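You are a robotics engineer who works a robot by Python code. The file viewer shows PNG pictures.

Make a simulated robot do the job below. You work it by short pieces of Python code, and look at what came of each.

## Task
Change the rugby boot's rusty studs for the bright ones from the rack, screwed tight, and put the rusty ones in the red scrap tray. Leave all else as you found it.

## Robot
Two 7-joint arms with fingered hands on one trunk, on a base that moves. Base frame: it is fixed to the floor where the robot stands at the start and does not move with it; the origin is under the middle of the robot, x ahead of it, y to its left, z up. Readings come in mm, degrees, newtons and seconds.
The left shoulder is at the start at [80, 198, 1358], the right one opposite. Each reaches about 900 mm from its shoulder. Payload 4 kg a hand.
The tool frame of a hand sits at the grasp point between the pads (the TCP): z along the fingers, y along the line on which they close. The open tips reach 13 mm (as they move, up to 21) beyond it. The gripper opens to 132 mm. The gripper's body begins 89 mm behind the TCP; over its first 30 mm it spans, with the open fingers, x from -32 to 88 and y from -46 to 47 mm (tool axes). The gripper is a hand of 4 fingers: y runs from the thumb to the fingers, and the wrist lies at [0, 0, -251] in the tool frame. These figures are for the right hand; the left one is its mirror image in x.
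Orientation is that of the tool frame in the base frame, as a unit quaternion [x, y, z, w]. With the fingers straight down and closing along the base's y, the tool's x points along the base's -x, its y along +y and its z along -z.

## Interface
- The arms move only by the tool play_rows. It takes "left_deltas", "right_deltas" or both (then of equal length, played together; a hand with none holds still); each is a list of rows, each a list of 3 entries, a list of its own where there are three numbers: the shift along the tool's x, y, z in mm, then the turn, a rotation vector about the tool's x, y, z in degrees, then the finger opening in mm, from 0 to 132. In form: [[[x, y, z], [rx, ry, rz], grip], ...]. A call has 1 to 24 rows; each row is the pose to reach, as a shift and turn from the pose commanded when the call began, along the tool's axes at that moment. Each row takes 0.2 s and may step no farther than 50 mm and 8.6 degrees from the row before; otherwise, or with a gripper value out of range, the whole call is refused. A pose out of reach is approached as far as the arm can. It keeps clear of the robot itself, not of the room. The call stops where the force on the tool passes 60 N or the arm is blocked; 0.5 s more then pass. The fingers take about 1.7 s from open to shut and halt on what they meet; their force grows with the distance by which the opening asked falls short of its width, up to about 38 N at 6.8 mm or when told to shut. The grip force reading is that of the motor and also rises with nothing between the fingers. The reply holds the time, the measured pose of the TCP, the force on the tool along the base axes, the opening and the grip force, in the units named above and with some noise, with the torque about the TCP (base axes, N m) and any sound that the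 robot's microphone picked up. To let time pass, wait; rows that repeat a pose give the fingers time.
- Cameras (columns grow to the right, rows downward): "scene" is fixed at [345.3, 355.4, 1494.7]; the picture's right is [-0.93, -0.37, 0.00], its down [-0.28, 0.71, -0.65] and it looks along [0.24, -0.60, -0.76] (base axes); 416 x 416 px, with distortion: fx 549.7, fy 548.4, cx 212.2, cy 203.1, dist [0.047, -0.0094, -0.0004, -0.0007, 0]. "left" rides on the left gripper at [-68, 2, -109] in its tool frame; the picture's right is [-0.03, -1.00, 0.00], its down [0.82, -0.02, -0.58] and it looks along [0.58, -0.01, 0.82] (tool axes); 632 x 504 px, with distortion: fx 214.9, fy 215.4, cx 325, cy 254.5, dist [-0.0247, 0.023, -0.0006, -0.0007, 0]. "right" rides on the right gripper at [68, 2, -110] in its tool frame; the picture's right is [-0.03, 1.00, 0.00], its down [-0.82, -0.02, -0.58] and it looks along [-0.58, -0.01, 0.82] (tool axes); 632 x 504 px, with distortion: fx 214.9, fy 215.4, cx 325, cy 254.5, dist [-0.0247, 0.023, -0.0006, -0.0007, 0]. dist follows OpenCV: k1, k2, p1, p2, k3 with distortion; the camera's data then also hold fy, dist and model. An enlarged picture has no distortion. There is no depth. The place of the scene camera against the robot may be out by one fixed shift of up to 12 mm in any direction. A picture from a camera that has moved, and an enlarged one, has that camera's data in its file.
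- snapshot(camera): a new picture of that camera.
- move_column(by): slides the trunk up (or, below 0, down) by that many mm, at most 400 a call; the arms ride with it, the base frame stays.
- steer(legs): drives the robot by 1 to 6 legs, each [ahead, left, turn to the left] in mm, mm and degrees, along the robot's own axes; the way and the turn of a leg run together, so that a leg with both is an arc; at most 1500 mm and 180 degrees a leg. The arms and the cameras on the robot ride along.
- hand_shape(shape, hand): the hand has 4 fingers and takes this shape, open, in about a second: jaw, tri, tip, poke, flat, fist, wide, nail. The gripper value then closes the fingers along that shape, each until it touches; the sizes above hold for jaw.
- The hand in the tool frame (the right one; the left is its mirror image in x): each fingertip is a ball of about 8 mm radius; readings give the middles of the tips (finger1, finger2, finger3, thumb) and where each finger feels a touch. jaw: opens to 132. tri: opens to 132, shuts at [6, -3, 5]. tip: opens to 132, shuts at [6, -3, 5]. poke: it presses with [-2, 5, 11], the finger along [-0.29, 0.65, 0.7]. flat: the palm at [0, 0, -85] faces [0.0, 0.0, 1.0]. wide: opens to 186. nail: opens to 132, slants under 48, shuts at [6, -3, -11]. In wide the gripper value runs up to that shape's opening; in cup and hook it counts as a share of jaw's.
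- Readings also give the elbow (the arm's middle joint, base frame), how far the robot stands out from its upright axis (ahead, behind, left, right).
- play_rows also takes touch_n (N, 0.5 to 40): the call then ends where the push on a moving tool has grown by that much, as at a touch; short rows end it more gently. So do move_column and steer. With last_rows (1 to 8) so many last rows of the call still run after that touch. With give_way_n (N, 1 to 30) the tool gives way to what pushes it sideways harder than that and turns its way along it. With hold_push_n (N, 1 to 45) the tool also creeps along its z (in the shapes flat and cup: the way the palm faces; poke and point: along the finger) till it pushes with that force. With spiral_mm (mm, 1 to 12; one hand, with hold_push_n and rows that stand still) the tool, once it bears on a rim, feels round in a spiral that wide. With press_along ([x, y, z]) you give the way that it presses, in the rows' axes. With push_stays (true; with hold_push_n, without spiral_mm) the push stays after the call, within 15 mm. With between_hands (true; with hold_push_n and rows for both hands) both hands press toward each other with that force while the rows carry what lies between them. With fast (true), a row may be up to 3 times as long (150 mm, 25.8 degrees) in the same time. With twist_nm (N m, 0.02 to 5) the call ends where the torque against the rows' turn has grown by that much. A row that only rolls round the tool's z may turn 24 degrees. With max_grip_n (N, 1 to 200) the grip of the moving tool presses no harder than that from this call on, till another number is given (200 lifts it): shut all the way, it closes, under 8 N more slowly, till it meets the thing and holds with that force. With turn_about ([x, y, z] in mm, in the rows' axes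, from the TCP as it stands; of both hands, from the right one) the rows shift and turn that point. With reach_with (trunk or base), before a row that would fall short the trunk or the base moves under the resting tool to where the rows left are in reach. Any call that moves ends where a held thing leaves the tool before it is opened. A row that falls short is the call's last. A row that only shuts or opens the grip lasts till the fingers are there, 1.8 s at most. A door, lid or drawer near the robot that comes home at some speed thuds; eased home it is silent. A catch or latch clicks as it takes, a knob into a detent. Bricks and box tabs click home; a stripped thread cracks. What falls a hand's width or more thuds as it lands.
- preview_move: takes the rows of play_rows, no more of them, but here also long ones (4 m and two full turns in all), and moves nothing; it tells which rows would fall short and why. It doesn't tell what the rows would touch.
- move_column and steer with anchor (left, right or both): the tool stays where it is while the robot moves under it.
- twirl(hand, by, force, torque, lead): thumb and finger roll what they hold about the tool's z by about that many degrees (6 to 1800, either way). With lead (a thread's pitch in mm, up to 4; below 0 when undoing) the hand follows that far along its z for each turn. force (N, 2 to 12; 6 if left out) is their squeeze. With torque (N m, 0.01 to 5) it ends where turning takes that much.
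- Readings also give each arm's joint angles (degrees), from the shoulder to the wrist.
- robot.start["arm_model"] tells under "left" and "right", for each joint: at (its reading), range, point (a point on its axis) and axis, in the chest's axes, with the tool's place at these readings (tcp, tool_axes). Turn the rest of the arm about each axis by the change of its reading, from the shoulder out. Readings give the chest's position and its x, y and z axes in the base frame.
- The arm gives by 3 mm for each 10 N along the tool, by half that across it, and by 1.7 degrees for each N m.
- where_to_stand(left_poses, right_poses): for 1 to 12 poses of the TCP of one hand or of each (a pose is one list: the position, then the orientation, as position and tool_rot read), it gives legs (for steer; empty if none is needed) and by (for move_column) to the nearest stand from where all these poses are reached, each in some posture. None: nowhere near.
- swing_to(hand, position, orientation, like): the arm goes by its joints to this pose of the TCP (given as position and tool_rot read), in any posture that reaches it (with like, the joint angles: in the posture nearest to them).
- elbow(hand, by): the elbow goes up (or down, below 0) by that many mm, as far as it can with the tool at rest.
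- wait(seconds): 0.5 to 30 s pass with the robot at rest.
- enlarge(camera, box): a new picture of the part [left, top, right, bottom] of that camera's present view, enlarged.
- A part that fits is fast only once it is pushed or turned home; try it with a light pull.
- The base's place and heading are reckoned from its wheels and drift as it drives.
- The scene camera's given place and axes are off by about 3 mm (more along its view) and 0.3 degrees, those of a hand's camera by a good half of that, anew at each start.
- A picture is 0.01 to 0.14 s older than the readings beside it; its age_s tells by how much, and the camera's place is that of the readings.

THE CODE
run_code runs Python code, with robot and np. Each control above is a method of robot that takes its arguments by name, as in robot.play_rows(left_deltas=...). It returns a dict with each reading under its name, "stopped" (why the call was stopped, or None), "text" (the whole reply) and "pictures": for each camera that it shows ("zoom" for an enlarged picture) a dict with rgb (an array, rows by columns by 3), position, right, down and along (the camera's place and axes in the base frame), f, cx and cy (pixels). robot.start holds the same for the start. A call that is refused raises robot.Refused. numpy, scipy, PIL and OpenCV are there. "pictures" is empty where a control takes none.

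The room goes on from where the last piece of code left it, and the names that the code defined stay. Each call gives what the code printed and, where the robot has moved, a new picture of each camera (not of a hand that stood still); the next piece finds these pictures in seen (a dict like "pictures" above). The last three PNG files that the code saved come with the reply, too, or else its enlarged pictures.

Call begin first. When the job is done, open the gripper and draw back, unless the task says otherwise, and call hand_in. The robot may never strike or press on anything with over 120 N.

Request:
begin()

```text
The code runs in /workdir/runs/start0.
time_s: 0.0
left_position: [306.7, 84.8, 1004.9]
left_tool_rot: [0.001, 1.0, 0.0, 0.0]
left_ft_force: [0.9, 0.5, 0.1]
left_torque: [0.04, 0.0, -0.04]
left_gripper_width: 132.1
left_finger_force: 0.0
left_shape: jaw
left_fingertips: [[-18.0, 74.1, 4.6], [18.3, 73.1, 5.1], [17.9, -74.0, 4.9], [-18.4, -73.6, 5.1]]
left_joint angles: [-26.5, -63.6, 92.6, 87.2, 111.8, 157.3, -131.6]
left_elbow: [46.9, 213.5, 1153.4]
right_position: [339.1, -189.6, 1010.3]
right_tool_rot: [0.001, 1.0, 0.0, 0.0]
right_ft_force: [0.4, -0.1, 0.1]
right_torque: [-0.02, -0.01, -0.01]
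right_gripper_width: 131.9
right_finger_force: 0.1
right_shape: jaw
right_fingertips: [[17.8, 73.9, 4.5], [-18.0, 73.8, 4.6], [-17.6, -73.8, 4.7], [17.5, -74.4, 4.8]]
right_joint angles: [-1.7, -60.5, 91.7, 86.8, 105.8, 163.9, 17.5]
right_elbow: [53.3, -198.9, 1147.4]
trunk travel left (down, up): [-768.0, 72.0]
robot x, y, heading: [2.8, 1.7, 0.1]
stands out: [401.0, 275.0, 340.0, 275.0]
chest position: [0.8, 0.1, 1359.5]
chest axes: [[1.0, 0.0, -0.0006], [0.0, 1.0, 0.0001], [0.0006, -0.0001, 1.0]]
at 0 s; pictures: scene, right, left
```

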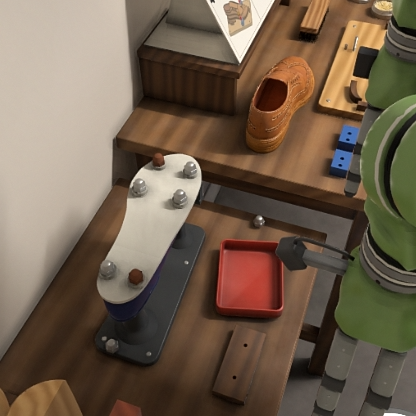

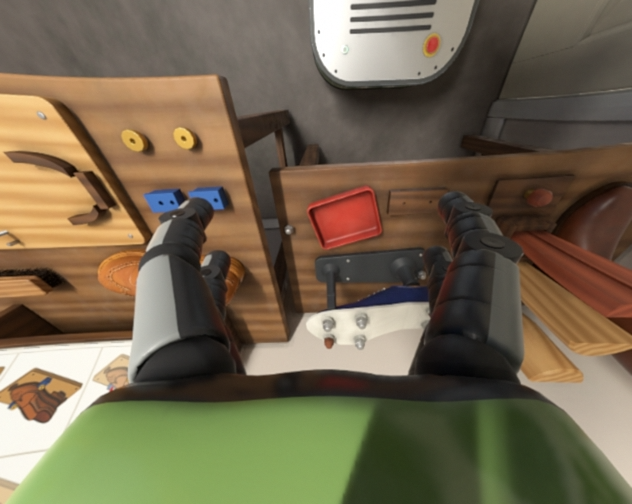

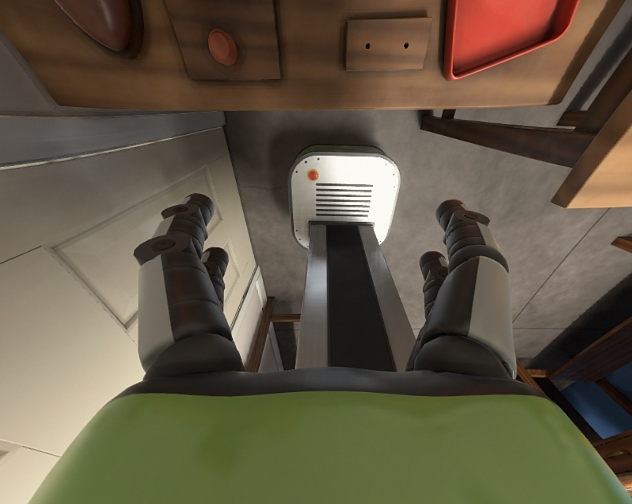

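```python
from PIL import Image
import numpy as np, cv2
print(robot.start.keys())
print(robot.start["arm_model"])
def save(p,name): Image.fromarray(p['rgb']).save(name)
r=robot.enlarge(camera="scene", box=[80,130,230,380]); print(r['text']); p=r['pictures']['zoom']; print({k:v for k,v in p.items() if k!='rgb'}, p['rgb'].shape); save(p,'a.png')
r=robot.enlarge(camera="scene", box=[180,190,330,416]); save(r['pictures']['zoom'],'b.png')
r=robot.enlarge(camera="right", box=[270,160,470,370]); save(r['pictures']['zoom'],'c.png')
```

```text
dict_keys(['stopped', 'text', 'time_s', 'left_position', 'left_tool_rot', 'left_ft_force', 'left_torque', 'left_gripper_width', 'left_finger_force', 'left_shape', 'left_fingertips', 'left_joint angles', 'left_elbow', 'right_position', 'right_tool_rot', 'right_ft_force', 'right_torque', 'right_gripper_width', 'right_finger_force', 'right_shape', 'right_fingertips', 'right_joint angles', 'right_elbow', 'trunk travel left (down, up)', 'robot x, y, heading', 'stands out', 'chest position', 'chest axes', 'pictures', 'arm_model'])
{'left': {'at': [-26.54, -63.58, 92.56, 87.23, 111.83, 157.34, -131.63], 'range': [[-107.0, 107.0], [-66.0, 124.0], [-26.0, 95.0], [2.0, 147.0], [-164.0, 164.0], [-164.0, 164.0], [-172.0, 172.0]], 'point': [[79.2, 197.7, 100.2], [79.2, 197.7, 0.2], [-55.3, 264.9, -74.7], [45.8, 214.4, -204.0], [138.4, 168.1, -193.2], [304.9, 85.0, -101.4], [304.9, 85.0, -171.4]], 'axis': [[-0.0006, 0.0001, 1.0], [-0.4468, -0.8946, -0.0002], [-0.4468, -0.8946, -0.0002], [-0.4468, -0.8946, -0.0002], [-0.8023, 0.4008, -0.4423], [-0.5756, 0.6473, 0.4998], [-0.0006, 0.0001, 1.0]], 'slides': [False, False, False, False, False, False, False], 'tcp': [305.0, 85.0, -352.7], 'tool_axes': [[-1.0, 0.0, -0.0006], [-0.0001, 1.0, -0.0001], [0.0006,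 -0.0001, -1.0]]}, 'right': {'at': [-1.67, -60.46, 91.72, 86.79, 105.83, 163.87, 17.5], 'range': [[-107.0, 107.0], [-66.0, 124.0], [-26.0, 95.0], [2.0, 147.0], [-164.0, 164.0], [-164.0, 164.0], [-172.0, 172.0]], 'point': [[79.2, -197.4, 100.3], [79.2, -197.4, 0.2], [-66.8, -201.7, -82.7], [51.2, -198.2, -207.5], [154.3, -195.2, -193.3], [337.2, -189.9, -95.6], [337.3, -189.9, -165.6]], 'axis': [[0.0006, -0.0001, -1.0], [0.0292, -0.9996, 0.0001], [0.0292, -0.9996, 0.0001], [0.0292, -0.9996, 0.0001], [0.8819, 0.0258, 0.4707], [0.8262, 0.2603, -0.4996], [0.0007, 0.0, -1.0]], 'slides': [False, False, False, False, False, False, False], 'tcp': [337.4, -189.9, -347.0], 'tool_axes': [[-1.0, 0.0, -0.0007], [0.0, 1.0, 0.0], [0.0007, 0.0, -1.0]]}}
1.67 times; it has an f, cx and cy of its own
{'position': array([ 345.3,  355.4, 1494.7]), 'right': array([-0.9308, -0.3654,  0.    ]), 'down': array([-0.2785,  0.7095, -0.6473]), 'along': array([ 0.2365, -0.6026, -0.7622]), 'f': 915.5, 'cx': 302.8, 'cy': 121.9, 'age_s': 0.054} (416, 416, 3)
at 0 s; pictures: a.png, b.png, c.png
```

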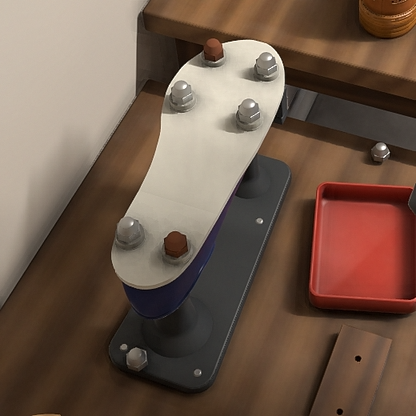

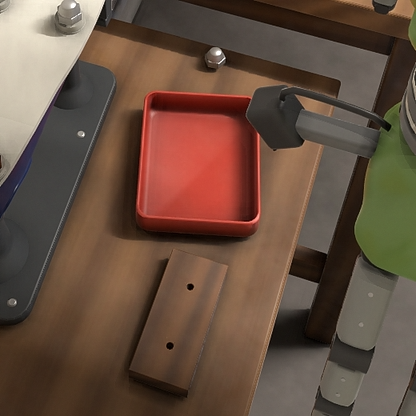

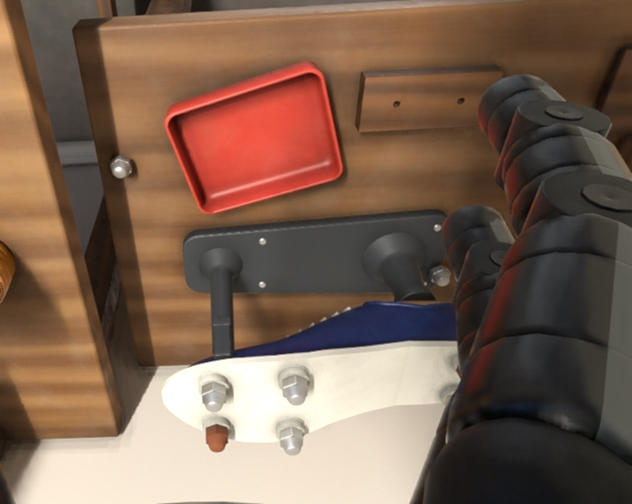

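```python
def Z(cam,box,name):
    r=robot.enlarge(camera=cam, box=box); p=r['pictures']['zoom']; save(p,name); return p
def grid(ps,name):
    Image.fromarray(np.hstack([p['rgb'] for p in ps])).save(name)
z1=Z('scene',[82,316,142,376],'t.png')
z2=Z('scene',[228,191,288,251],'t.png')
z3=Z('scene',[90,240,160,310],'t.png')
z4=Z('scene',[128,140,208,220],'t.png')
grid([z1,z2],'a.png'); grid([z3,z4],'b.png')
for z in (z1,z2,z3,z4): print({k:v for k,v in z.items() if k!='rgb'})
import os; os.remove('t.png')
```

```text
{'position': array([ 345.3,  355.4, 1494.7]), 'right': array([-0.9308, -0.3654,  0.    ]), 'down': array([-0.2785,  0.7095, -0.6473]), 'along': array([ 0.2365, -0.6026, -0.7622]), 'f': 3827.4, 'cx': 901.9, 'cy': -784.9, 'age_s': 0.054}
{'position': array([ 345.3,  355.4, 1494.7]), 'right': array([-0.9308, -0.3654,  0.    ]), 'down': array([-0.2785,  0.7095, -0.6473]), 'along': array([ 0.2365, -0.6026, -0.7622]), 'f': 3806.6, 'cx': -109.1, 'cy': 83.7, 'age_s': 0.054}
{'position': array([ 345.3,  355.4, 1494.7]), 'right': array([-0.9308, -0.3654,  0.    ]), 'down': array([-0.2785,  0.7095, -0.6473]), 'along': array([ 0.2365, -0.6026, -0.7622]), 'f': 3264.6, 'cx': 724.4, 'cy': -219.1, 'age_s': 0.054}
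{'position': array([ 345.3,  355.4, 1494.7]), 'right': array([-0.9308, -0.3654,  0.    ]), 'down': array([-0.2785,  0.7095, -0.6473]), 'along': array([ 0.2365, -0.6026, -0.7622]), 'f': 2854.9, 'cx': 437.1, 'cy': 328.1, 'age_s': 0.054}
at 0 s; pictures: a.png, b.png
```

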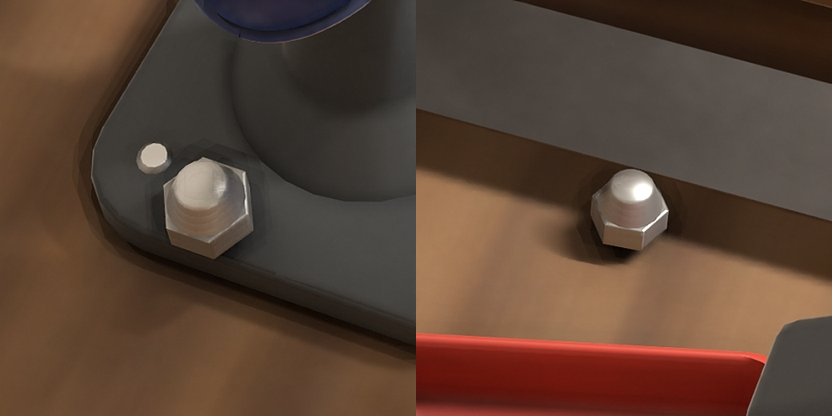

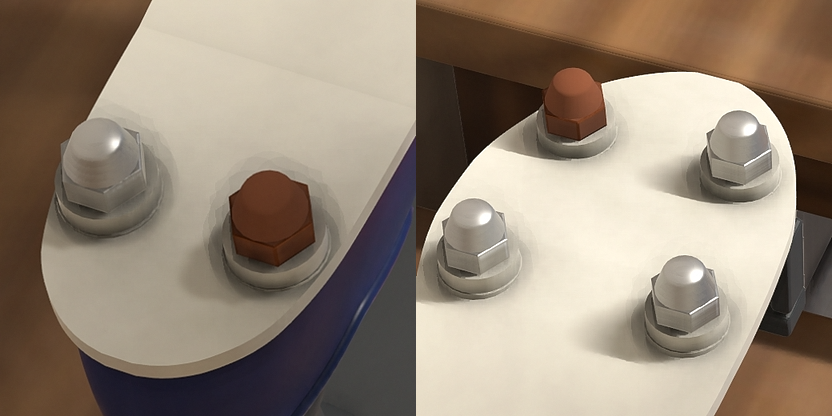

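```python
from scipy.spatial.transform import Rotation as R
np.set_printoptions(precision=1,suppress=True,linewidth=150)
def ray(p,u,v):
    if 'dist' in p and p['dist'] is not None:
        K=np.array([[p['f'],0,p['cx']],[0,p.get('fy',p['f']),p['cy']],[0,0,1]])
        x,y=cv2.undistortPoints(np.array([[[u,v]]],float),K,np.array(p['dist'],float))[0,0]
    else:
        x=(u-p['cx'])/p['f']; y=(v-p['cy'])/p['f']
    d=np.array(p['along'])+x*np.array(p['right'])+y*np.array(p['down'])
    return np.array(p['position'],float), d/np.linalg.norm(d)
def tri(*rays):
    A=np.zeros((3,3));b=np.zeros(3)
    for o,d in rays:
        M=np.eye(3)-np.outer(d,d);A+=M;b+=M@o
    X=np.linalg.solve(A,b)
    return X,np.array([np.linalg.norm((np.eye(3)-np.outer(d,d))@(X-o)) for o,d in rays])
def atz(p,u,v,z):
    o,d=ray(p,u,v); return o+d*(z-o[2])/d[2]
def proj(p,X):
    v=np.array(X,float)-np.array(p['position']); x=v@p['right']/(v@p['along']); y=v@p['down']/(v@p['along'])
    if 'dist' in p and p['dist'] is not None:
        K=np.array([[p['f'],0,p['cx']],[0,p.get('fy',p['f']),p['cy']],[0,0,1]])
        return cv2.projectPoints(np.array([[x,y,1.0]]),np.zeros(3),np.zeros(3),K,np.array(p['dist'],float))[0][0,0]
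    return np.array([p['cx']+p['f']*x,p['cy']+p['f']*y])
def Z(cam,box,name=None):
    r=robot.enlarge(camera=cam, box=[int(round(b)) for b in box]); p=r['pictures']['zoom']
    if name: save(p,name)
    return p
for k,p in robot.start['pictures'].items(): print(k,{a:b for a,b in p.items() if a!='rgb'})
r1=Z('right',[300,295,380,359],'a.png')
r2=Z('right',[265,205,325,253],'b.png')
r3=Z('right',[385,245,455,301],'c.png')
```

```text
scene {'position': array([ 345.3,  355.4, 1494.7]), 'right': array([-0.9, -0.4,  0. ]), 'down': array([-0.3,  0.7, -0.6]), 'along': array([ 0.2, -0.6, -0.8]), 'f': 549.7, 'cx': 212.2, 'cy': 203.1, 'fy': 548.4, 'dist': array([ 0., -0., -0., -0.,  0.]), 'model': 'radial', 'age_s': 0.054}
right {'position': array([ 268.9, -187.5, 1120.2]), 'right': array([0., 1., 0.]), 'down': array([ 0.8, -0. ,  0.6]), 'along': array([ 0.6, -0. , -0.8]), 'f': 214.9, 'cx': 325.0, 'cy': 254.5, 'fy': 215.4, 'dist': array([-0.,  0., -0., -0.,  0.]), 'model': 'radial', 'age_s': 0.022}
left {'position': array([ 375.1,   86.3, 1114.3]), 'right': array([ 0., -1., -0.]), 'down': array([-0.8, -0. ,  0.6]), 'along': array([-0.6, -0. , -0.8]), 'f': 214.9, 'cx': 325.0, 'cy': 254.5, 'fy': 215.4, 'dist': array([-0.,  0., -0., -0.,  0.]), 'model': 'radial', 'age_s': 0.045}
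at 0 s; pictures: a.png, b.png, c.png
```

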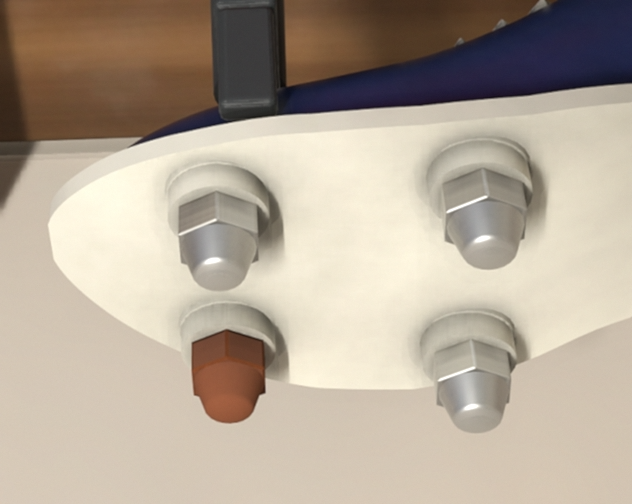

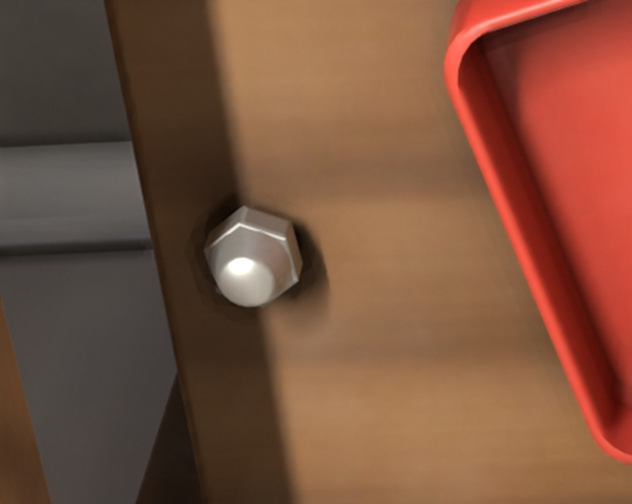

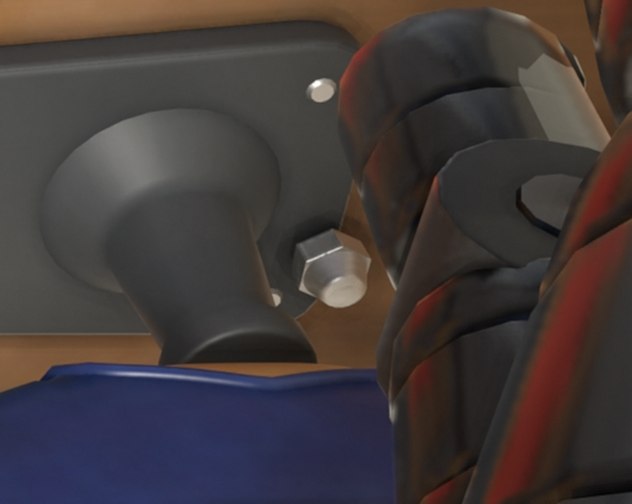

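```python
S=robot.start['pictures']['scene']; Rc=robot.start['pictures']['right']; Lc=robot.start['pictures']['left']
print('rusty toe top',tri(ray(z4,159,82),ray(r1,228,408)))
print('toe2 top',tri(ray(z4,325,122),ray(r1,218,274)))
print('mid far top',tri(ray(z4,58,211),ray(r1,475,417)))
print('mid near top',tri(ray(z4,267,268),ray(r1,489,251)))
print('table stud top',tri(ray(z2,216,184),ray(r2,245,283)))
print('plate stud top',tri(ray(z1,198,181),ray(r3,345,291)))
print('plate screw',tri(ray(S,149,353.5),ray(r3,321,90)))
print('rack hole1',tri(ray(S,245.5,345),ray(Rc,395.5,203.3),ray(Lc,406,45)))
print('rack hole2',tri(ray(S,234.5,377.5),ray(Rc,416,202),ray(Lc,367,46)))
```

```text
rusty toe top (array([ 649.3, -188. ,  885.9]), array([1.7, 1.7]))
toe2 top (array([ 595.5, -189.7,  886.5]), array([1.3, 1.3]))
mid far top (array([ 653.3, -127.8,  887. ]), array([1.4, 1.4]))
mid near top (array([ 588. , -129.4,  887.2]), array([1.2, 1.2]))
table stud top (array([ 499.5, -273.1,  700.7]), array([2., 2.]))
plate stud top (array([631.9,  53.4, 712.6]), array([1.6, 1.6]))
plate screw (array([575.3,  40.9, 693.1]), array([2.3, 2.3]))
rack hole1 (array([446.3, -34.8, 673.6]), array([5.2, 5.4, 2.8]))
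rack hole2 (array([447.5,  17.8, 659.3]), array([6.9, 8.6, 6.1]))
at 0 s; pictures: none, as the robot has not moved
```

```python
a=Z('right',[0,60,270,330],'a.png')
b=Z('right',[430,130,632,390],'b.png')
c=Z('left',[140,0,600,140],'c.png')
```

```text
at 0 s; pictures: a.png, b.png, c.png
```

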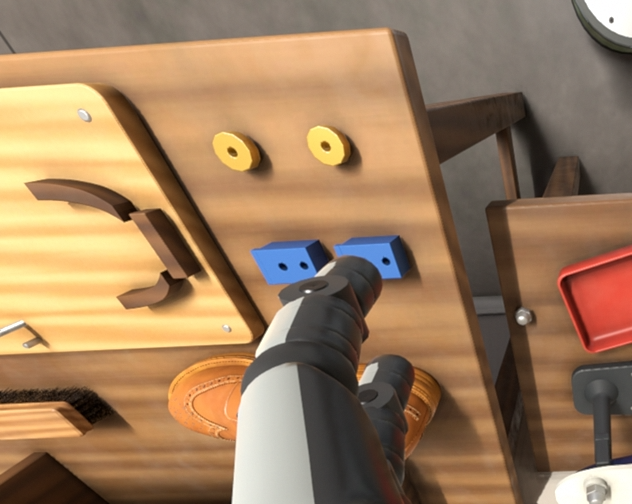

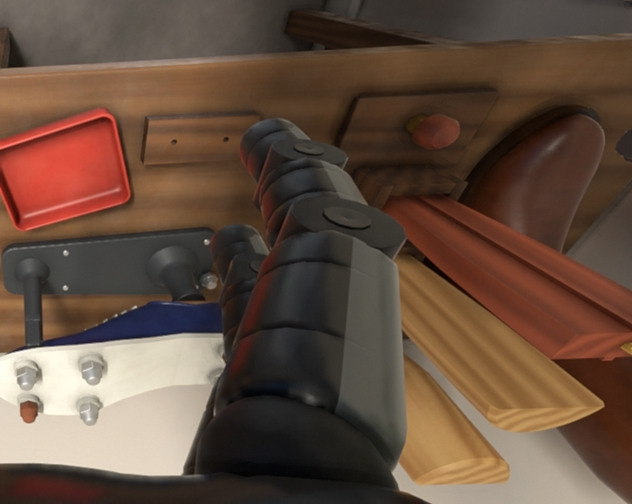

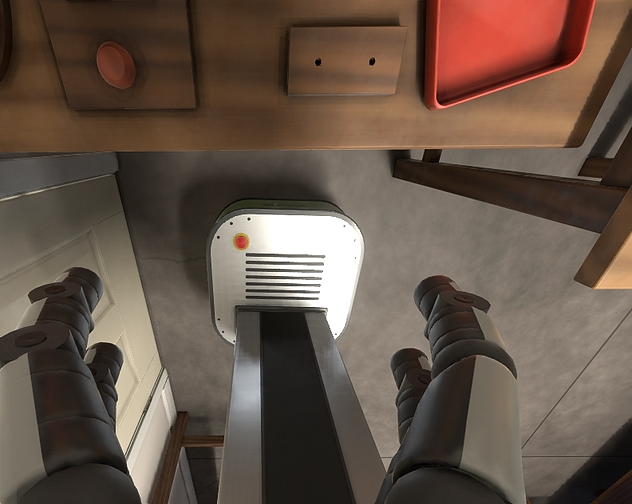

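```python
print('rusty heel top',atz(z3,270,188,887)); print('bright heel top',atz(z3,100,137,887))
for n,(u,v) in dict(heel_end=(118,303),heelL=(97,283),heelR=(146,288),toe=(183,154)).items(): print(n,atz(S,u,v,860))
for n,(u,v) in dict(t1=(221,240),t2=(282,243),t3=(284,313),t4=(217,309)).items(): print(n,atz(S,u,v,700))
for n,(u,v) in dict(r1=(237,327),r2=(266,332),r3=(246,402),r4=(213,393),h1=(245.5,345),h2=(234.5,377.5)).items(): print(n,atz(S,u,v,690))
for n,(u,v) in dict(c1=(327,229),c2=(279,416),c3=(118,180),c4=(0,372)).items(): print(n,atz(S,u,v,678))
for n,(u,v) in dict(p1=(94,342),p2=(152,365),p3=(206,226)).items(): print(n,atz(S,u,v,688))
print('tableB corner',tri(ray(S,116,139),ray(Rc,289,340)))
state={}
def upd(r):
    global last
    last=r
    for k,v in r.items():
        if k not in('pictures','text'): state[k]=v
    return r
upd(robot.start)
def pose(h):
    return np.array(state[h+'_position'],float), R.from_quat(state[h+'_tool_rot'])
def brief(h):
    p,q=pose(h)
    print(h,'t',state['time_s'],'pos',p,'z',np.round(q.as_matrix()[:,2],3).tolist(),'y',np.round(q.as_matrix()[:,1],3).tolist(),'F',state[h+'_ft_force'],'T',state[h+'_torque'],'w',state[h+'_gripper_width'],'gf',state[h+'_finger_force'],'stopped',state.get('stopped'))
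grip={'left':132,'right':132}
def mkrows(h,P,Q,g,step=35,astep=7,n=None):
    p,q=pose(h)
    P=p if P is None else np.array(P,float); Q=q if Q is None else Q
    d=q.inv().apply(P-p); rv=(q.inv()*Q).as_rotvec(degrees=True)
    if n is None: n=int(max(1,np.ceil(np.linalg.norm(d)/step),np.ceil(np.linalg.norm(rv)/astep)))
    return [[(d*i/n).tolist(),(rv*i/n).tolist(),float(g)] for i in range(1,n+1)]
def goto(h,P=None,Q=None,g=None,step=35,astep=7,quiet=False,**kw):
    if g is not None: grip[h]=g
    p,q=pose(h)
    P=p if P is None else np.array(P,float); Q=q if Q is None else Q
    while True:
        rows=mkrows(h,P,Q,grip[h],step,astep)
        r=upd(robot.play_rows(**{h+'_deltas':rows[:24]},**kw))
        if r['stopped'] or len(rows)<=24: break
    if not quiet: brief(h)
    return r
def prev(h,P,Q):
    rows=mkrows(h,P,Q,grip[h],n=6)
    r=robot.preview_move(**{h+'_deltas':rows}); print(r['text']); return r
DOWN=R.from_quat([0,1,0,0])
def ori(yaw=0,pitch=0,roll=0):
    # yaw about base z; pitch>0: fingers point ahead (+x before yaw)
    return R.from_euler('z',yaw,degrees=True)*R.from_euler('y',-pitch,degrees=True)*R.from_euler('x',roll,degrees=True)*DOWN
print(ori(0,30).as_matrix())
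prev('right',[649,-188,920],DOWN)
prev('right',[600,20,920],DOWN)
prev('right',[500,-273,720],DOWN)
```

```text
rusty heel top [584.2  21.4 887. ]
bright heel top [625.6  23.2 887. ]
heel_end [594.1  58.7 860. ]
heelL [634.7  41.7 860. ]
heelR [570.1  24.9 860. ]
toe [ 625.4 -227.4  860. ]
t1 [ 545.4 -197.6  700. ]
t2 [ 441.7 -231.2  700. ]
t3 [398.3 -97.7 700. ]
t4 [501.8 -64.8 700. ]
r1 [462.1 -51.4 690. ]
r2 [416.  -60.1 690. ]
r3 [409.2  57.1 690. ]
r4 [458.9  62.4 690. ]
h1 [439.2 -27.  690. ]
h2 [437.4  28.7 690. ]
c1 [ 375.5 -309.4  678. ]
c2 [358.8  54.2 678. ]
c3 [ 798.  -277.9  678. ]
c4 [776.8 145.2 678. ]
p1 [663.8  54.1 688. ]
p2 [562.2  55.4 688. ]
p3 [ 585.9 -226.   688. ]
tableB corner (array([ 799.4, -298.8,  772.6]), array([0.6, 0.6]))
[[-0.9  0.   0.5]
 [ 0.   1.   0. ]
 [-0.5  0.  -0.9]]
every row is in reach
right fingertips at the last pose, as now bent (base frame): [[630.0, -114.0, 916.0], [666.0, -114.0, 916.0], [666.0, -262.0, 916.0], [630.0, -262.0, 916.0]]
every row is in reach
right fingertips at the last pose, as now bent (base frame): [[580.0, 94.0, 916.0], [616.0, 94.0, 916.0], [617.0, -54.0, 916.0], [581.0, -54.0, 916.0]]
every row is in reach
right fingertips at the last pose, as now bent (base frame): [[481.0, -199.0, 716.0], [517.0, -199.0, 716.0], [517.0, -347.0, 716.0], [481.0, -347.0, 716.0]]
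at 0 s; pictures: scene
```

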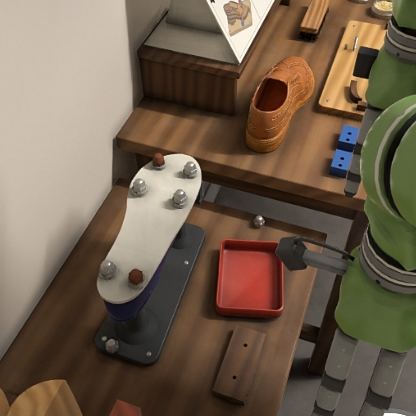

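```python
r=upd(robot.hand_shape(shape='tip',hand='right')); print(r['text'])
for g in (60,40,30,18,0):
    grip['right']=g
    r=upd(robot.play_rows(right_deltas=[[[0,0,0],[0,0,0],g]]*2)); print(g,r['right_gripper_width'],r['right_fingertips'],r['right_finger_force'], list(r['pictures'].keys()))
print(r['text'])
```

```text
time_s: 0.9
left_position: [306.6, 84.8, 1004.9]
left_tool_rot: [0.001, 1.0, 0.0, 0.0]
left_ft_force: [-0.2, -0.5, -1.0]
left_torque: [0.05, -0.01, 0.04]
left_gripper_width: 132.1
left_finger_force: 0.1
left_shape: jaw
left_fingertips: [[-18.0, 74.1, 4.6], [18.3, 73.1, 5.1], [17.9, -74.0, 4.9], [-18.4, -73.6, 5.1]]
left_joint angles: [-26.5, -63.6, 92.6, 87.2, 111.8, 157.3, -131.6]
left_elbow: [46.9, 213.5, 1153.4]
right_position: [339.1, -189.6, 1010.3]
right_tool_rot: [0.001, 1.0, 0.0, 0.0]
right_ft_force: [0.0, -0.6, -0.7]
right_torque: [0.0, -0.02, 0.02]
right_gripper_width: 131.9
right_finger_force: 0.0
right_shape: tip
right_fingertips: [[17.8, 73.9, 4.5], [-18.0, 73.8, 4.6], [-17.6, -73.8, 4.7], [17.5, -74.4, 4.8]]
right_joint angles: [-1.7, -60.5, 91.7, 86.8, 105.8, 163.9, 17.5]
right_elbow: [53.3, -198.9, 1147.4]
trunk travel left (down, up): [-768.0, 72.0]
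robot x, y, heading: [2.8, 1.7, 0.1]
stands out: [401.0, 275.0, 340.0, 275.0]
chest position: [0.8, 0.1, 1359.5]
chest axes: [[1.0, 0.0, -0.0006], [0.0, 1.0, 0.0001], [0.0006, -0.0001, 1.0]]
60 59.2 [[18.6, 38.5, 5.3], [-17.3, 37.7, 5.0], [-18.8, -37.6, 4.9], [17.8, -37.4, 5.3]] 0.0 []
40 39.6 [[19.1, 26.9, 4.9], [-17.5, 26.9, 5.3], [-18.1, -27.7, 4.9], [17.3, -27.9, 5.0]] 0.1 []
30 28.2 [[17.6, 21.6, 5.1], [-18.5, 22.0, 5.7], [-17.4, -22.1, 4.4], [18.0, -22.8, 6.1]] 0.0 []
18 16.9 [[18.1, 16.2, 4.5], [-18.5, 15.8, 5.0], [-18.4, -16.2, 5.3], [17.9, -16.9, 5.0]] 0.0 []
0 0.0 [[18.1, 3.7, 5.3], [-17.9, 4.3, 4.8], [-18.4, -4.0, 4.3], [17.5, -5.3, 3.7]] 37.8 []
time_s: 7.9
left_position: [306.6, 84.8, 1004.9]
left_tool_rot: [0.001, 1.0, 0.0, 0.0]
left_ft_force: [-0.3, 0.1, -0.8]
left_mean force: [0.06, -0.1, -0.17]
left_torque: [0.02, 0.02, -0.02]
left_gripper_width: 132.1
left_finger_force: 0.0
left_shape: jaw
left_fingertips: [[-18.0, 74.1, 4.6], [18.3, 73.1, 5.1], [17.9, -74.0, 4.9], [-18.4, -73.6, 5.1]]
left_joint angles: [-26.5, -63.6, 92.6, 87.2, 111.8, 157.3, -131.6]
left_elbow: [46.9, 213.5, 1153.4]
right_position: [339.1, -189.6, 1010.3]
right_tool_rot: [0.001, 1.0, 0.0, 0.0]
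right_ft_force: [0.0, 1.0, 0.1]
right_mean force: [0.38, -0.04, -0.16]
right_torque: [0.02, 0.02, -0.01]
right_gripper_width: 0.0
right_finger_force: 37.8
right_shape: tip
right_fingertips: [[18.1, 3.7, 5.3], [-17.9, 4.3, 4.8], [-18.4, -4.0, 4.3], [17.5, -5.3, 3.7]]
right_joint angles: [-1.7, -60.5, 91.7, 86.8, 105.8, 163.9, 17.5]
right_elbow: [53.3, -198.9, 1147.4]
right joints allow a turn about the tool's z of: [150.0, -190.0]
trunk travel left (down, up): [-768.0, 72.0]
robot x, y, heading: [2.8, 1.7, 0.1]
stands out: [401.0, 275.0, 340.0, 275.0]
chest position: [0.8, 0.1, 1359.5]
chest axes: [[1.0, 0.0, -0.0006], [0.0, 1.0, 0.0001], [0.0006, -0.0001, 1.0]]
at 8 s; pictures: scene, right
```

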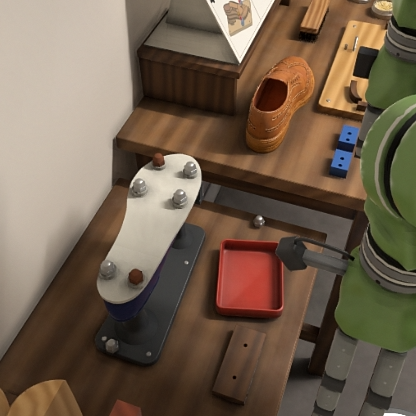

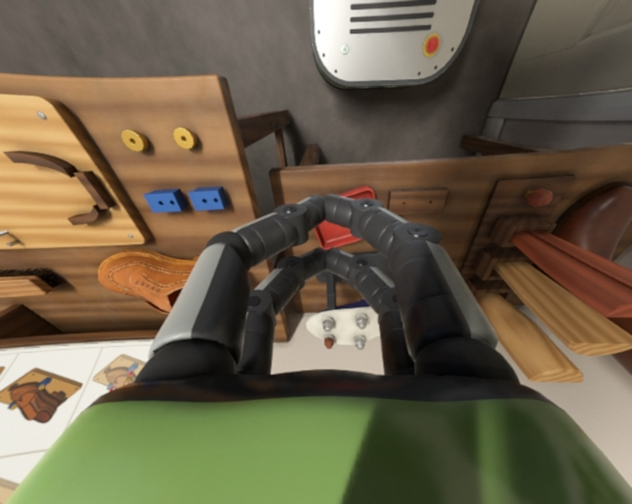

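```python
r=upd(robot.hand_shape(shape='nail',hand='right')); print(r['right_fingertips'])
for g in (60,40,30,18,5):
    grip['right']=g
    r=upd(robot.play_rows(right_deltas=[[[0,0,0],[0,0,0],g]]*2)); print(g,r['right_gripper_width'],r['right_fingertips'],r['right_finger_force'])
    if g==18: save(robot.snapshot(camera='right')['pictures']['right'],'a.png')
```

```text
[[17.9, 66.6, 7.4], [-18.9, 69.1, 6.9], [-18.0, -68.5, 6.5], [18.1, -72.8, 6.3]]
60 58.2 [[18.2, 38.0, -2.9], [-18.1, 38.6, -3.3], [-18.1, -37.8, -3.6], [17.8, -37.9, -2.5]] 0.1
40 40.7 [[18.1, 28.5, -10.9], [-18.3, 27.8, -11.1], [-17.9, -28.4, -10.9], [17.6, -28.7, -10.8]] 0.1
30 25.2 [[18.2, 22.2, -10.8], [-18.3, 21.8, -10.8], [-18.0, -22.1, -11.1], [18.1, -21.9, -9.5]] 0.1
18 17.0 [[18.0, 16.7, -10.8], [-17.7, 15.6, -10.6], [-17.3, -16.0, -11.0], [18.0, -17.0, -10.8]] 0.0
5 4.4 [[17.7, 10.3, -11.5], [-18.2, 10.2, -11.5], [-18.0, -10.1, -11.3], [18.4, -10.7, -11.3]] 0.0
at 16 s; pictures: scene, right, a.png
```

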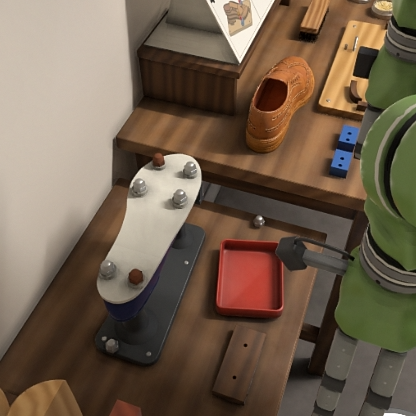

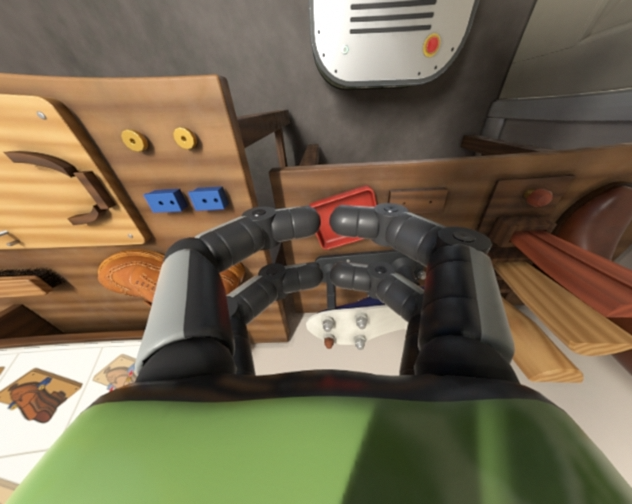

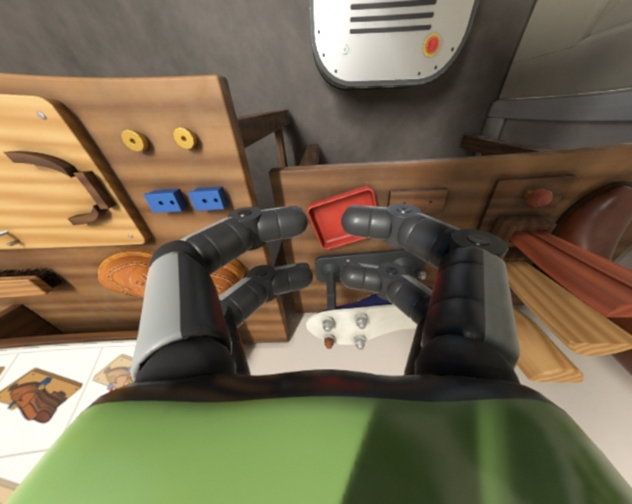

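```python
r=upd(robot.hand_shape(shape='tip',hand='right'))
r=upd(robot.play_rows(right_deltas=[[[0,0,0],[0,0,0],18]]*2))
try:
    r=upd(robot.twirl(hand='right',by=40,force=4)); print(r['text'])
except robot.Refused as e: print('refused',e)
```

```text
time_s: 23.0
left_position: [306.6, 84.8, 1004.9]
left_tool_rot: [0.001, 1.0, 0.0, 0.0]
left_ft_force: [-0.9, -0.2, -0.2]
left_mean force: [-0.07, 0.03, 0.03]
left_torque: [0.0, -0.02, -0.02]
left_gripper_width: 132.1
left_finger_force: 0.0
left_shape: jaw
left_fingertips: [[-18.0, 74.1, 4.6], [18.3, 73.1, 5.1], [17.9, -74.0, 4.9], [-18.4, -73.6, 5.1]]
left_joint angles: [-26.5, -63.6, 92.6, 87.2, 111.8, 157.3, -131.6]
left_elbow: [46.9, 213.5, 1153.4]
right_position: [339.1, -189.6, 1010.3]
right_tool_rot: [0.001, 1.0, 0.0, 0.0]
right_ft_force: [-1.0, -0.1, -0.3]
right_mean force: [0.09, -0.05, 0.05]
right_torque: [0.01, -0.06, 0.03]
right_gripper_width: 0.0
right_finger_force: 3.9
right_shape: tip
right_fingertips: [[18.0, 8.7, 4.9], [-17.9, 6.5, 4.2], [-18.1, -6.4, 4.2], [18.0, -3.1, 4.7]]
right_joint angles: [-1.7, -60.5, 91.7, 86.8, 105.8, 163.9, 17.5]
right_elbow: [53.3, -198.9, 1147.4]
trunk travel left (down, up): [-768.0, 72.0]
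robot x, y, heading: [2.8, 1.7, 0.1]
stands out: [401.0, 275.0, 340.0, 275.0]
chest position: [0.8, 0.1, 1359.5]
chest axes: [[1.0, 0.0, -0.0006], [0.0, 1.0, 0.0001], [0.0006, -0.0001, 1.0]]
fingers rolled: 0.0
strokes: 0
stopped: the jaws are shut, and hold nothing
at 23 s; pictures: scene, right
```

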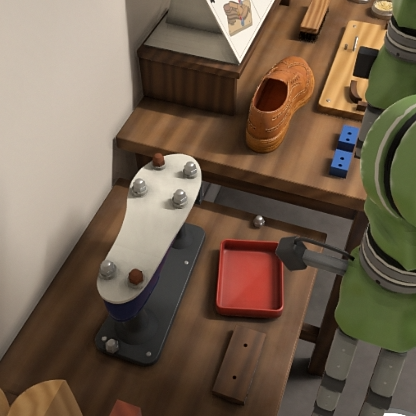

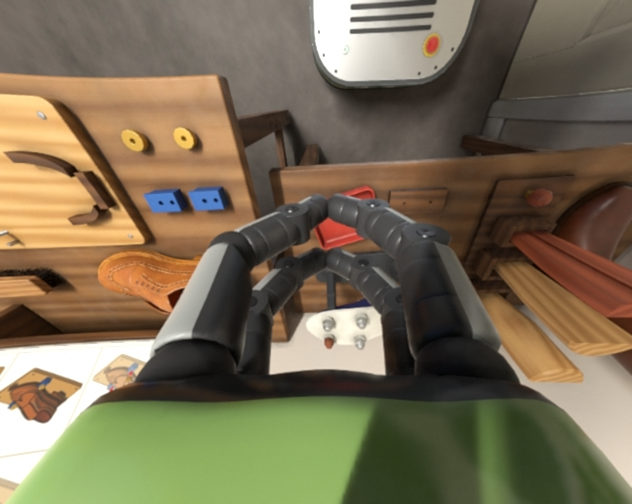

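```python
Rc=seen['right']
for n,(u,v) in dict(Bcorner=(222,76),Bfar=(289,340),Bleft=(0,73),shoe1=(244,275),shoe2=(100,272),blue=(226,200),yellow=(185,138)).items(): print(n,atz(Rc,u,v,772))
for n,(u,v) in dict(Acorner=(271,170),Afar=(293,313),Ar=(632,146),knobplate=(498,180),kp2=(574,176),kp3=(470,265)).items(): print(n,atz(Rc,u,v,676))
r=upd(robot.hand_shape(shape='jaw',hand='right')); grip['right']=132
prev('right',[400,-170,800],ori(0,25))
goto('right',[400,-170,800],ori(0,25),g=100)
```

```text
Bcorner [ 238.7 -315.   772. ]
Bfar [ 801.3 -299.4  772. ]
Bleft [ 244.7 -568.2  772. ]
shoe1 [ 563.6 -366.6  772. ]
shoe2 [ 547.7 -664.9  772. ]
blue [ 398.2 -357.   772. ]
yellow [ 305.1 -389.   772. ]
Acorner [ 374.8 -296.5  676. ]
Afar [ 804.  -300.1  676. ]
Ar [357.7 367.  676. ]
knobplate [405.5 164.5 676. ]
kp2 [404.  308.5 676. ]
kp3 [626.3 188.5 676. ]
every row is in reach
right fingertips at the last pose, as now bent (base frame): [[385.0, -97.0, 788.0], [418.0, -99.0, 803.0], [418.0, -241.0, 803.0], [385.0, -242.0, 788.0]]
right t 26.0 pos [ 399.7 -170.   801.3] z [0.42, -0.0, -0.908] y [0.002, 1.0, 0.0] F [0.1, -0.2, 0.8] T [0.02, 0.0, -0.01] w 98.7 gf 0.1 stopped None
at 26 s; pictures: scene, right
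```

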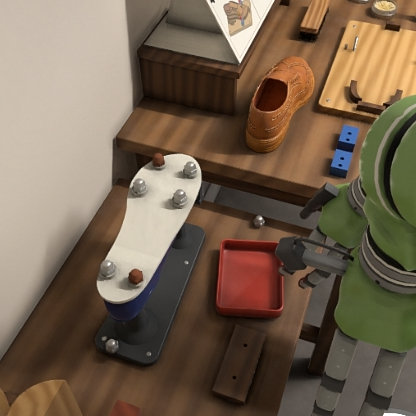

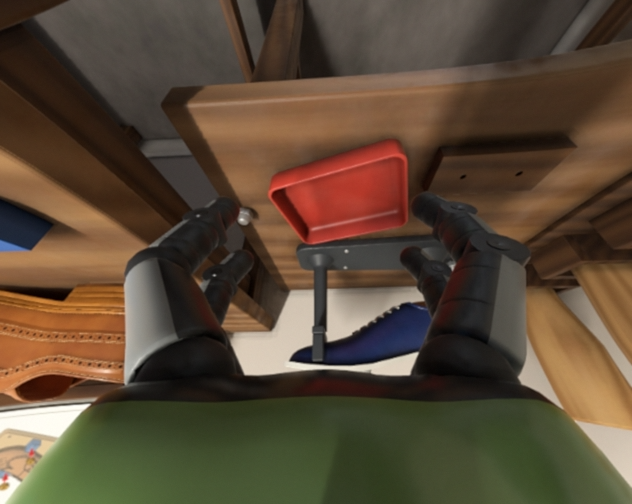

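```python
goto('right',[400,-185,750],ori(0,35),g=132)
def look(cam,X,half=30,name=None):
    p=robot.snapshot(camera=cam)['pictures'][cam]
    u,v=proj(p,X); H,W=p['rgb'].shape[:2]
    hv=half*H/W
    u=min(max(u,half),W-half); v=min(max(v,hv),H-hv)
    return Z(cam,[u-half,v-hv,u+half,v+hv],name)
TS=np.array([499.5,-273.1,690]); PS=np.array([631.9,53.4,703])
v1=look('right',TS,30,'a.png')
```

```text
right t 26.9 pos [ 399.4 -184.8  749.5] z [0.578, 0.004, -0.816] y [-0.003, 1.0, 0.003] F [0.0, -0.4, -0.4] T [0.08, 0.01, -0.01] w 131.6 gf 0.2 stopped None
at 27 s; pictures: scene, right, a.png
```

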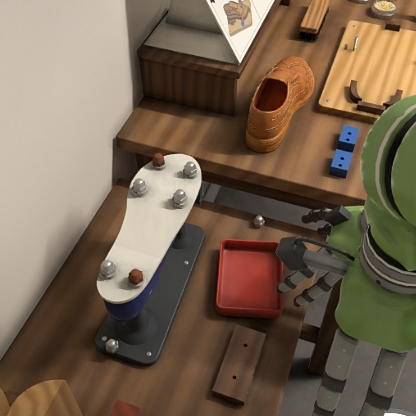

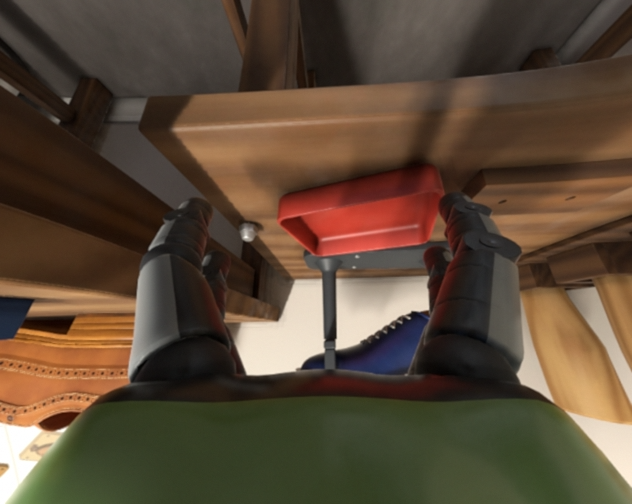

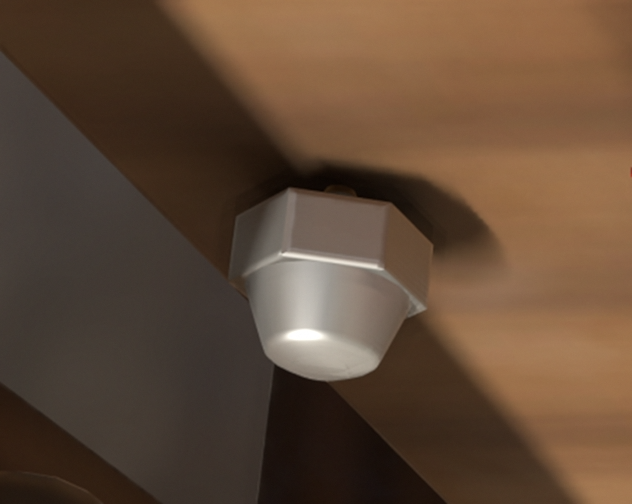

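```python
prev('left',[230,270,1060],DOWN)
goto('left',[230,270,1060],DOWN)
goto('right',[420,-100,790],ori(0,35))
goto('right',[450,30,770],ori(0,40))
v2=look('right',PS,24,'a.png')
```

```text
left hand would fall short: row 1, 2, 3, 4, 5, 6 (row 1: joint 2, 6 at its end (1 is at the shoulder); short by 13.0 mm and 0.0 degrees; no clear posture reaches the last pose from here; it does with the base -300.0 mm ahead and 0.0 to the left; with reach_with the robot looks for a place from which the rows are in reach)
left fingertips at the last pose, as now bent (base frame): [[247.0, 344.0, 1056.0], [211.0, 344.0, 1056.0], [211.0, 196.0, 1056.0], [247.0, 196.0, 1056.0]]
left t 27.5 pos [ 296.8  105.5 1009.6] z [-0.0, -0.002, -1.0] y [0.002, 1.0, -0.002] F [0.2, 0.2, 0.5] T [-0.02, 0.0, 0.01] w 132.1 gf 0.0 stopped None
right t 28.6 pos [419.4 -98.8 786.9] z [0.571, -0.002, -0.821] y [0.001, 1.0, -0.002] F [0.6, -0.5, -0.9] T [0.01, 0.0, -0.03] w 131.6 gf 0.1 stopped None
right t 29.7 pos [440.4 -14.1 777.1] z [0.62, -0.003, -0.785] y [0.003, 1.0, -0.001] F [1.0, 1.0, 0.1] T [0.01, -0.03, 0.01] w 131.6 gf 0.1 stopped None
at 30 s; pictures: scene, right, left, a.png
```

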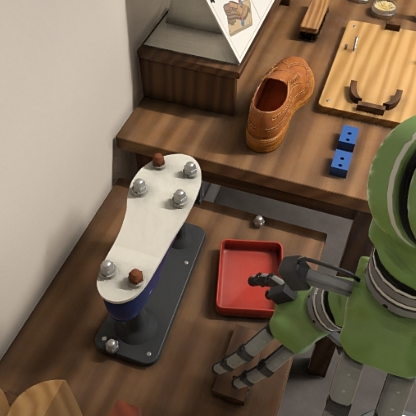

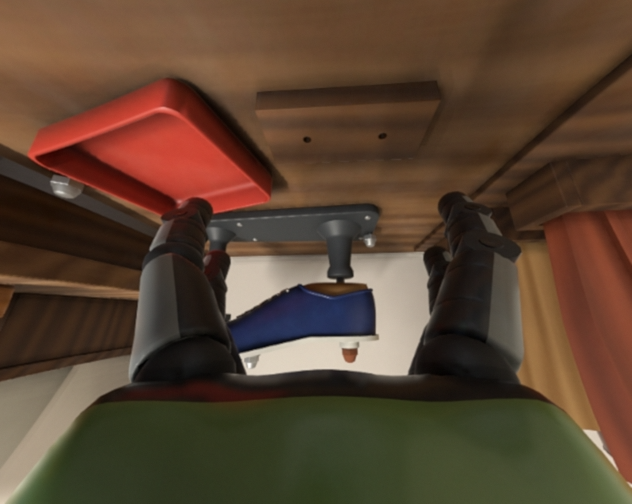

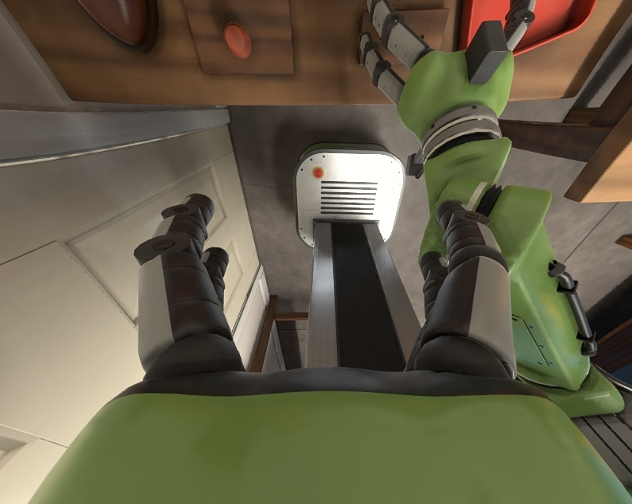

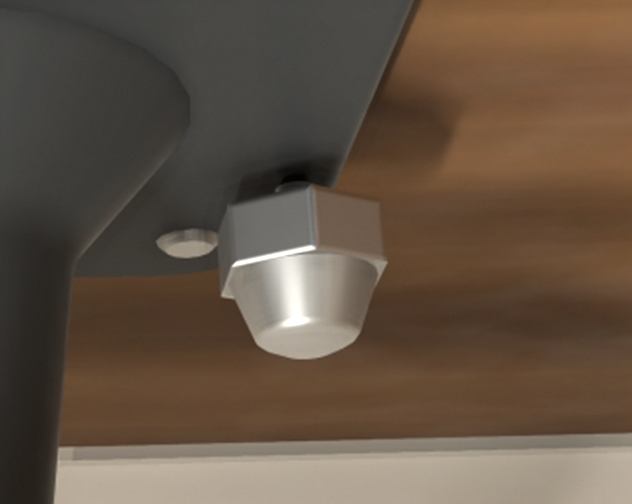

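```python
print(last['text'])
for P in ([320,300,1000],[350,330,1020],[300,350,950],[380,280,1050]):
    print(P); prev('left',P,DOWN)
```

```text
time_s: 29.7
left_position: [298.3, 104.3, 1010.1]
left_tool_rot: [0.001, 1.0, 0.0, -0.001]
left_ft_force: [-0.7, -0.1, -0.8]
left_torque: [0.03, -0.01, 0.02]
left_gripper_width: 132.1
left_finger_force: 0.2
left_shape: jaw
left_fingertips: [[-18.0, 74.1, 4.6], [18.3, 73.1, 5.1], [17.9, -74.0, 4.9], [-18.4, -73.6, 5.1]]
left_joint angles: [-23.0, -67.6, 93.3, 92.1, 106.5, 163.1, -140.5]
left_elbow: [33.3, 220.7, 1151.6]
right_position: [440.4, -14.1, 777.1]
right_tool_rot: [0.001, 0.945, -0.001, 0.328]
right_ft_force: [1.0, 1.0, 0.1]
right_torque: [0.01, -0.03, 0.01]
right_gripper_width: 131.6
right_finger_force: 0.1
right_shape: jaw
right_fingertips: [[17.6, 73.5, 6.7], [-17.6, 73.4, 4.9], [-17.9, -73.9, 4.8], [17.8, -73.8, 6.5]]
right_joint angles: [-41.8, -20.0, 17.5, 90.2, 131.8, 71.3, 120.2]
right_elbow: [57.1, -215.3, 1021.8]
right hand out of reach, approached as far as the arm can: row 3 (row 3: the arm would meet the other arm; short by 14.0 mm and 1.0 degrees)
right joints allow a turn about the tool's z of: [0.0, -300.0]
trunk travel left (down, up): [-762.0, 78.0]
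robot x, y, heading: [2.8, 1.7, 0.1]
stands out: [471.0, 275.0, 330.0, 316.0]
chest position: [-0.0, 0.1, 1349.5]
chest axes: [[1.0, 0.0, -0.0004], [0.0, 1.0, 0.0001], [0.0004, -0.0001, 1.0]]
[320, 300, 1000]
left hand would fall short: row 2, 4, 5, 6 (row 2: joint 2, 6 at its end (1 is at the shoulder); short by 33.0 mm and 0.0 degrees; no clear posture reaches the last pose from here; it does with the base 0.0 mm ahead and 100.0 to the left; it does with the tool turned by [30.0, 0.0, 0.0] degrees about the base axes; with reach_with the robot looks for a place from which the rows are in reach)
left fingertips at the last pose, as now bent (base frame): [[337.0, 375.0, 995.0], [301.0, 375.0, 995.0], [301.0, 227.0, 995.0], [337.0, 227.0, 996.0]]
[350, 330, 1020]
left hand would fall short: row 1, 2, 4, 5, 6 (row 1: joint 2, 6 at its end (1 is at the shoulder); short by 20.0 mm and 0.0 degrees; the last pose is in reach with the trunk moved by 50.0 mm; with reach_with the robot looks for a place from which the rows are in reach)
left fingertips at the last pose, as now bent (base frame): [[367.0, 405.0, 1016.0], [331.0, 405.0, 1015.0], [331.0, 257.0, 1016.0], [367.0, 257.0, 1016.0]]
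[300, 350, 950]
left hand would fall short: row 3, 4, 5, 6 (row 3: the arm would meet the robot's body; short by 10.0 mm and 0.0 degrees; the last pose is in reach with the trunk moved by 50.0 mm; with reach_with the robot looks for a place from which the rows are in reach)
left fingertips at the last pose, as now bent (base frame): [[317.0, 425.0, 945.0], [281.0, 424.0, 945.0], [281.0, 276.0, 945.0], [317.0, 277.0, 945.0]]
[380, 280, 1050]
left hand would fall short: row 1, 2, 3, 4, 5, 6 (row 1: joint 2, 6 at its end (1 is at the shoulder); short by 11.0 mm and 0.0 degrees; no clear posture reaches the last pose from here; it does with the base -100.0 mm ahead and 0.0 to the left; it does with the tool turned by [21.0, -21.0, 0.0] degrees about the base axes; with reach_with the robot looks for a place from which the rows are in reach)
left fingertips at the last pose, as now bent (base frame): [[397.0, 355.0, 1046.0], [361.0, 355.0, 1046.0], [361.0, 207.0, 1046.0], [397.0, 207.0, 1046.0]]
at 30 s; pictures: scene
```

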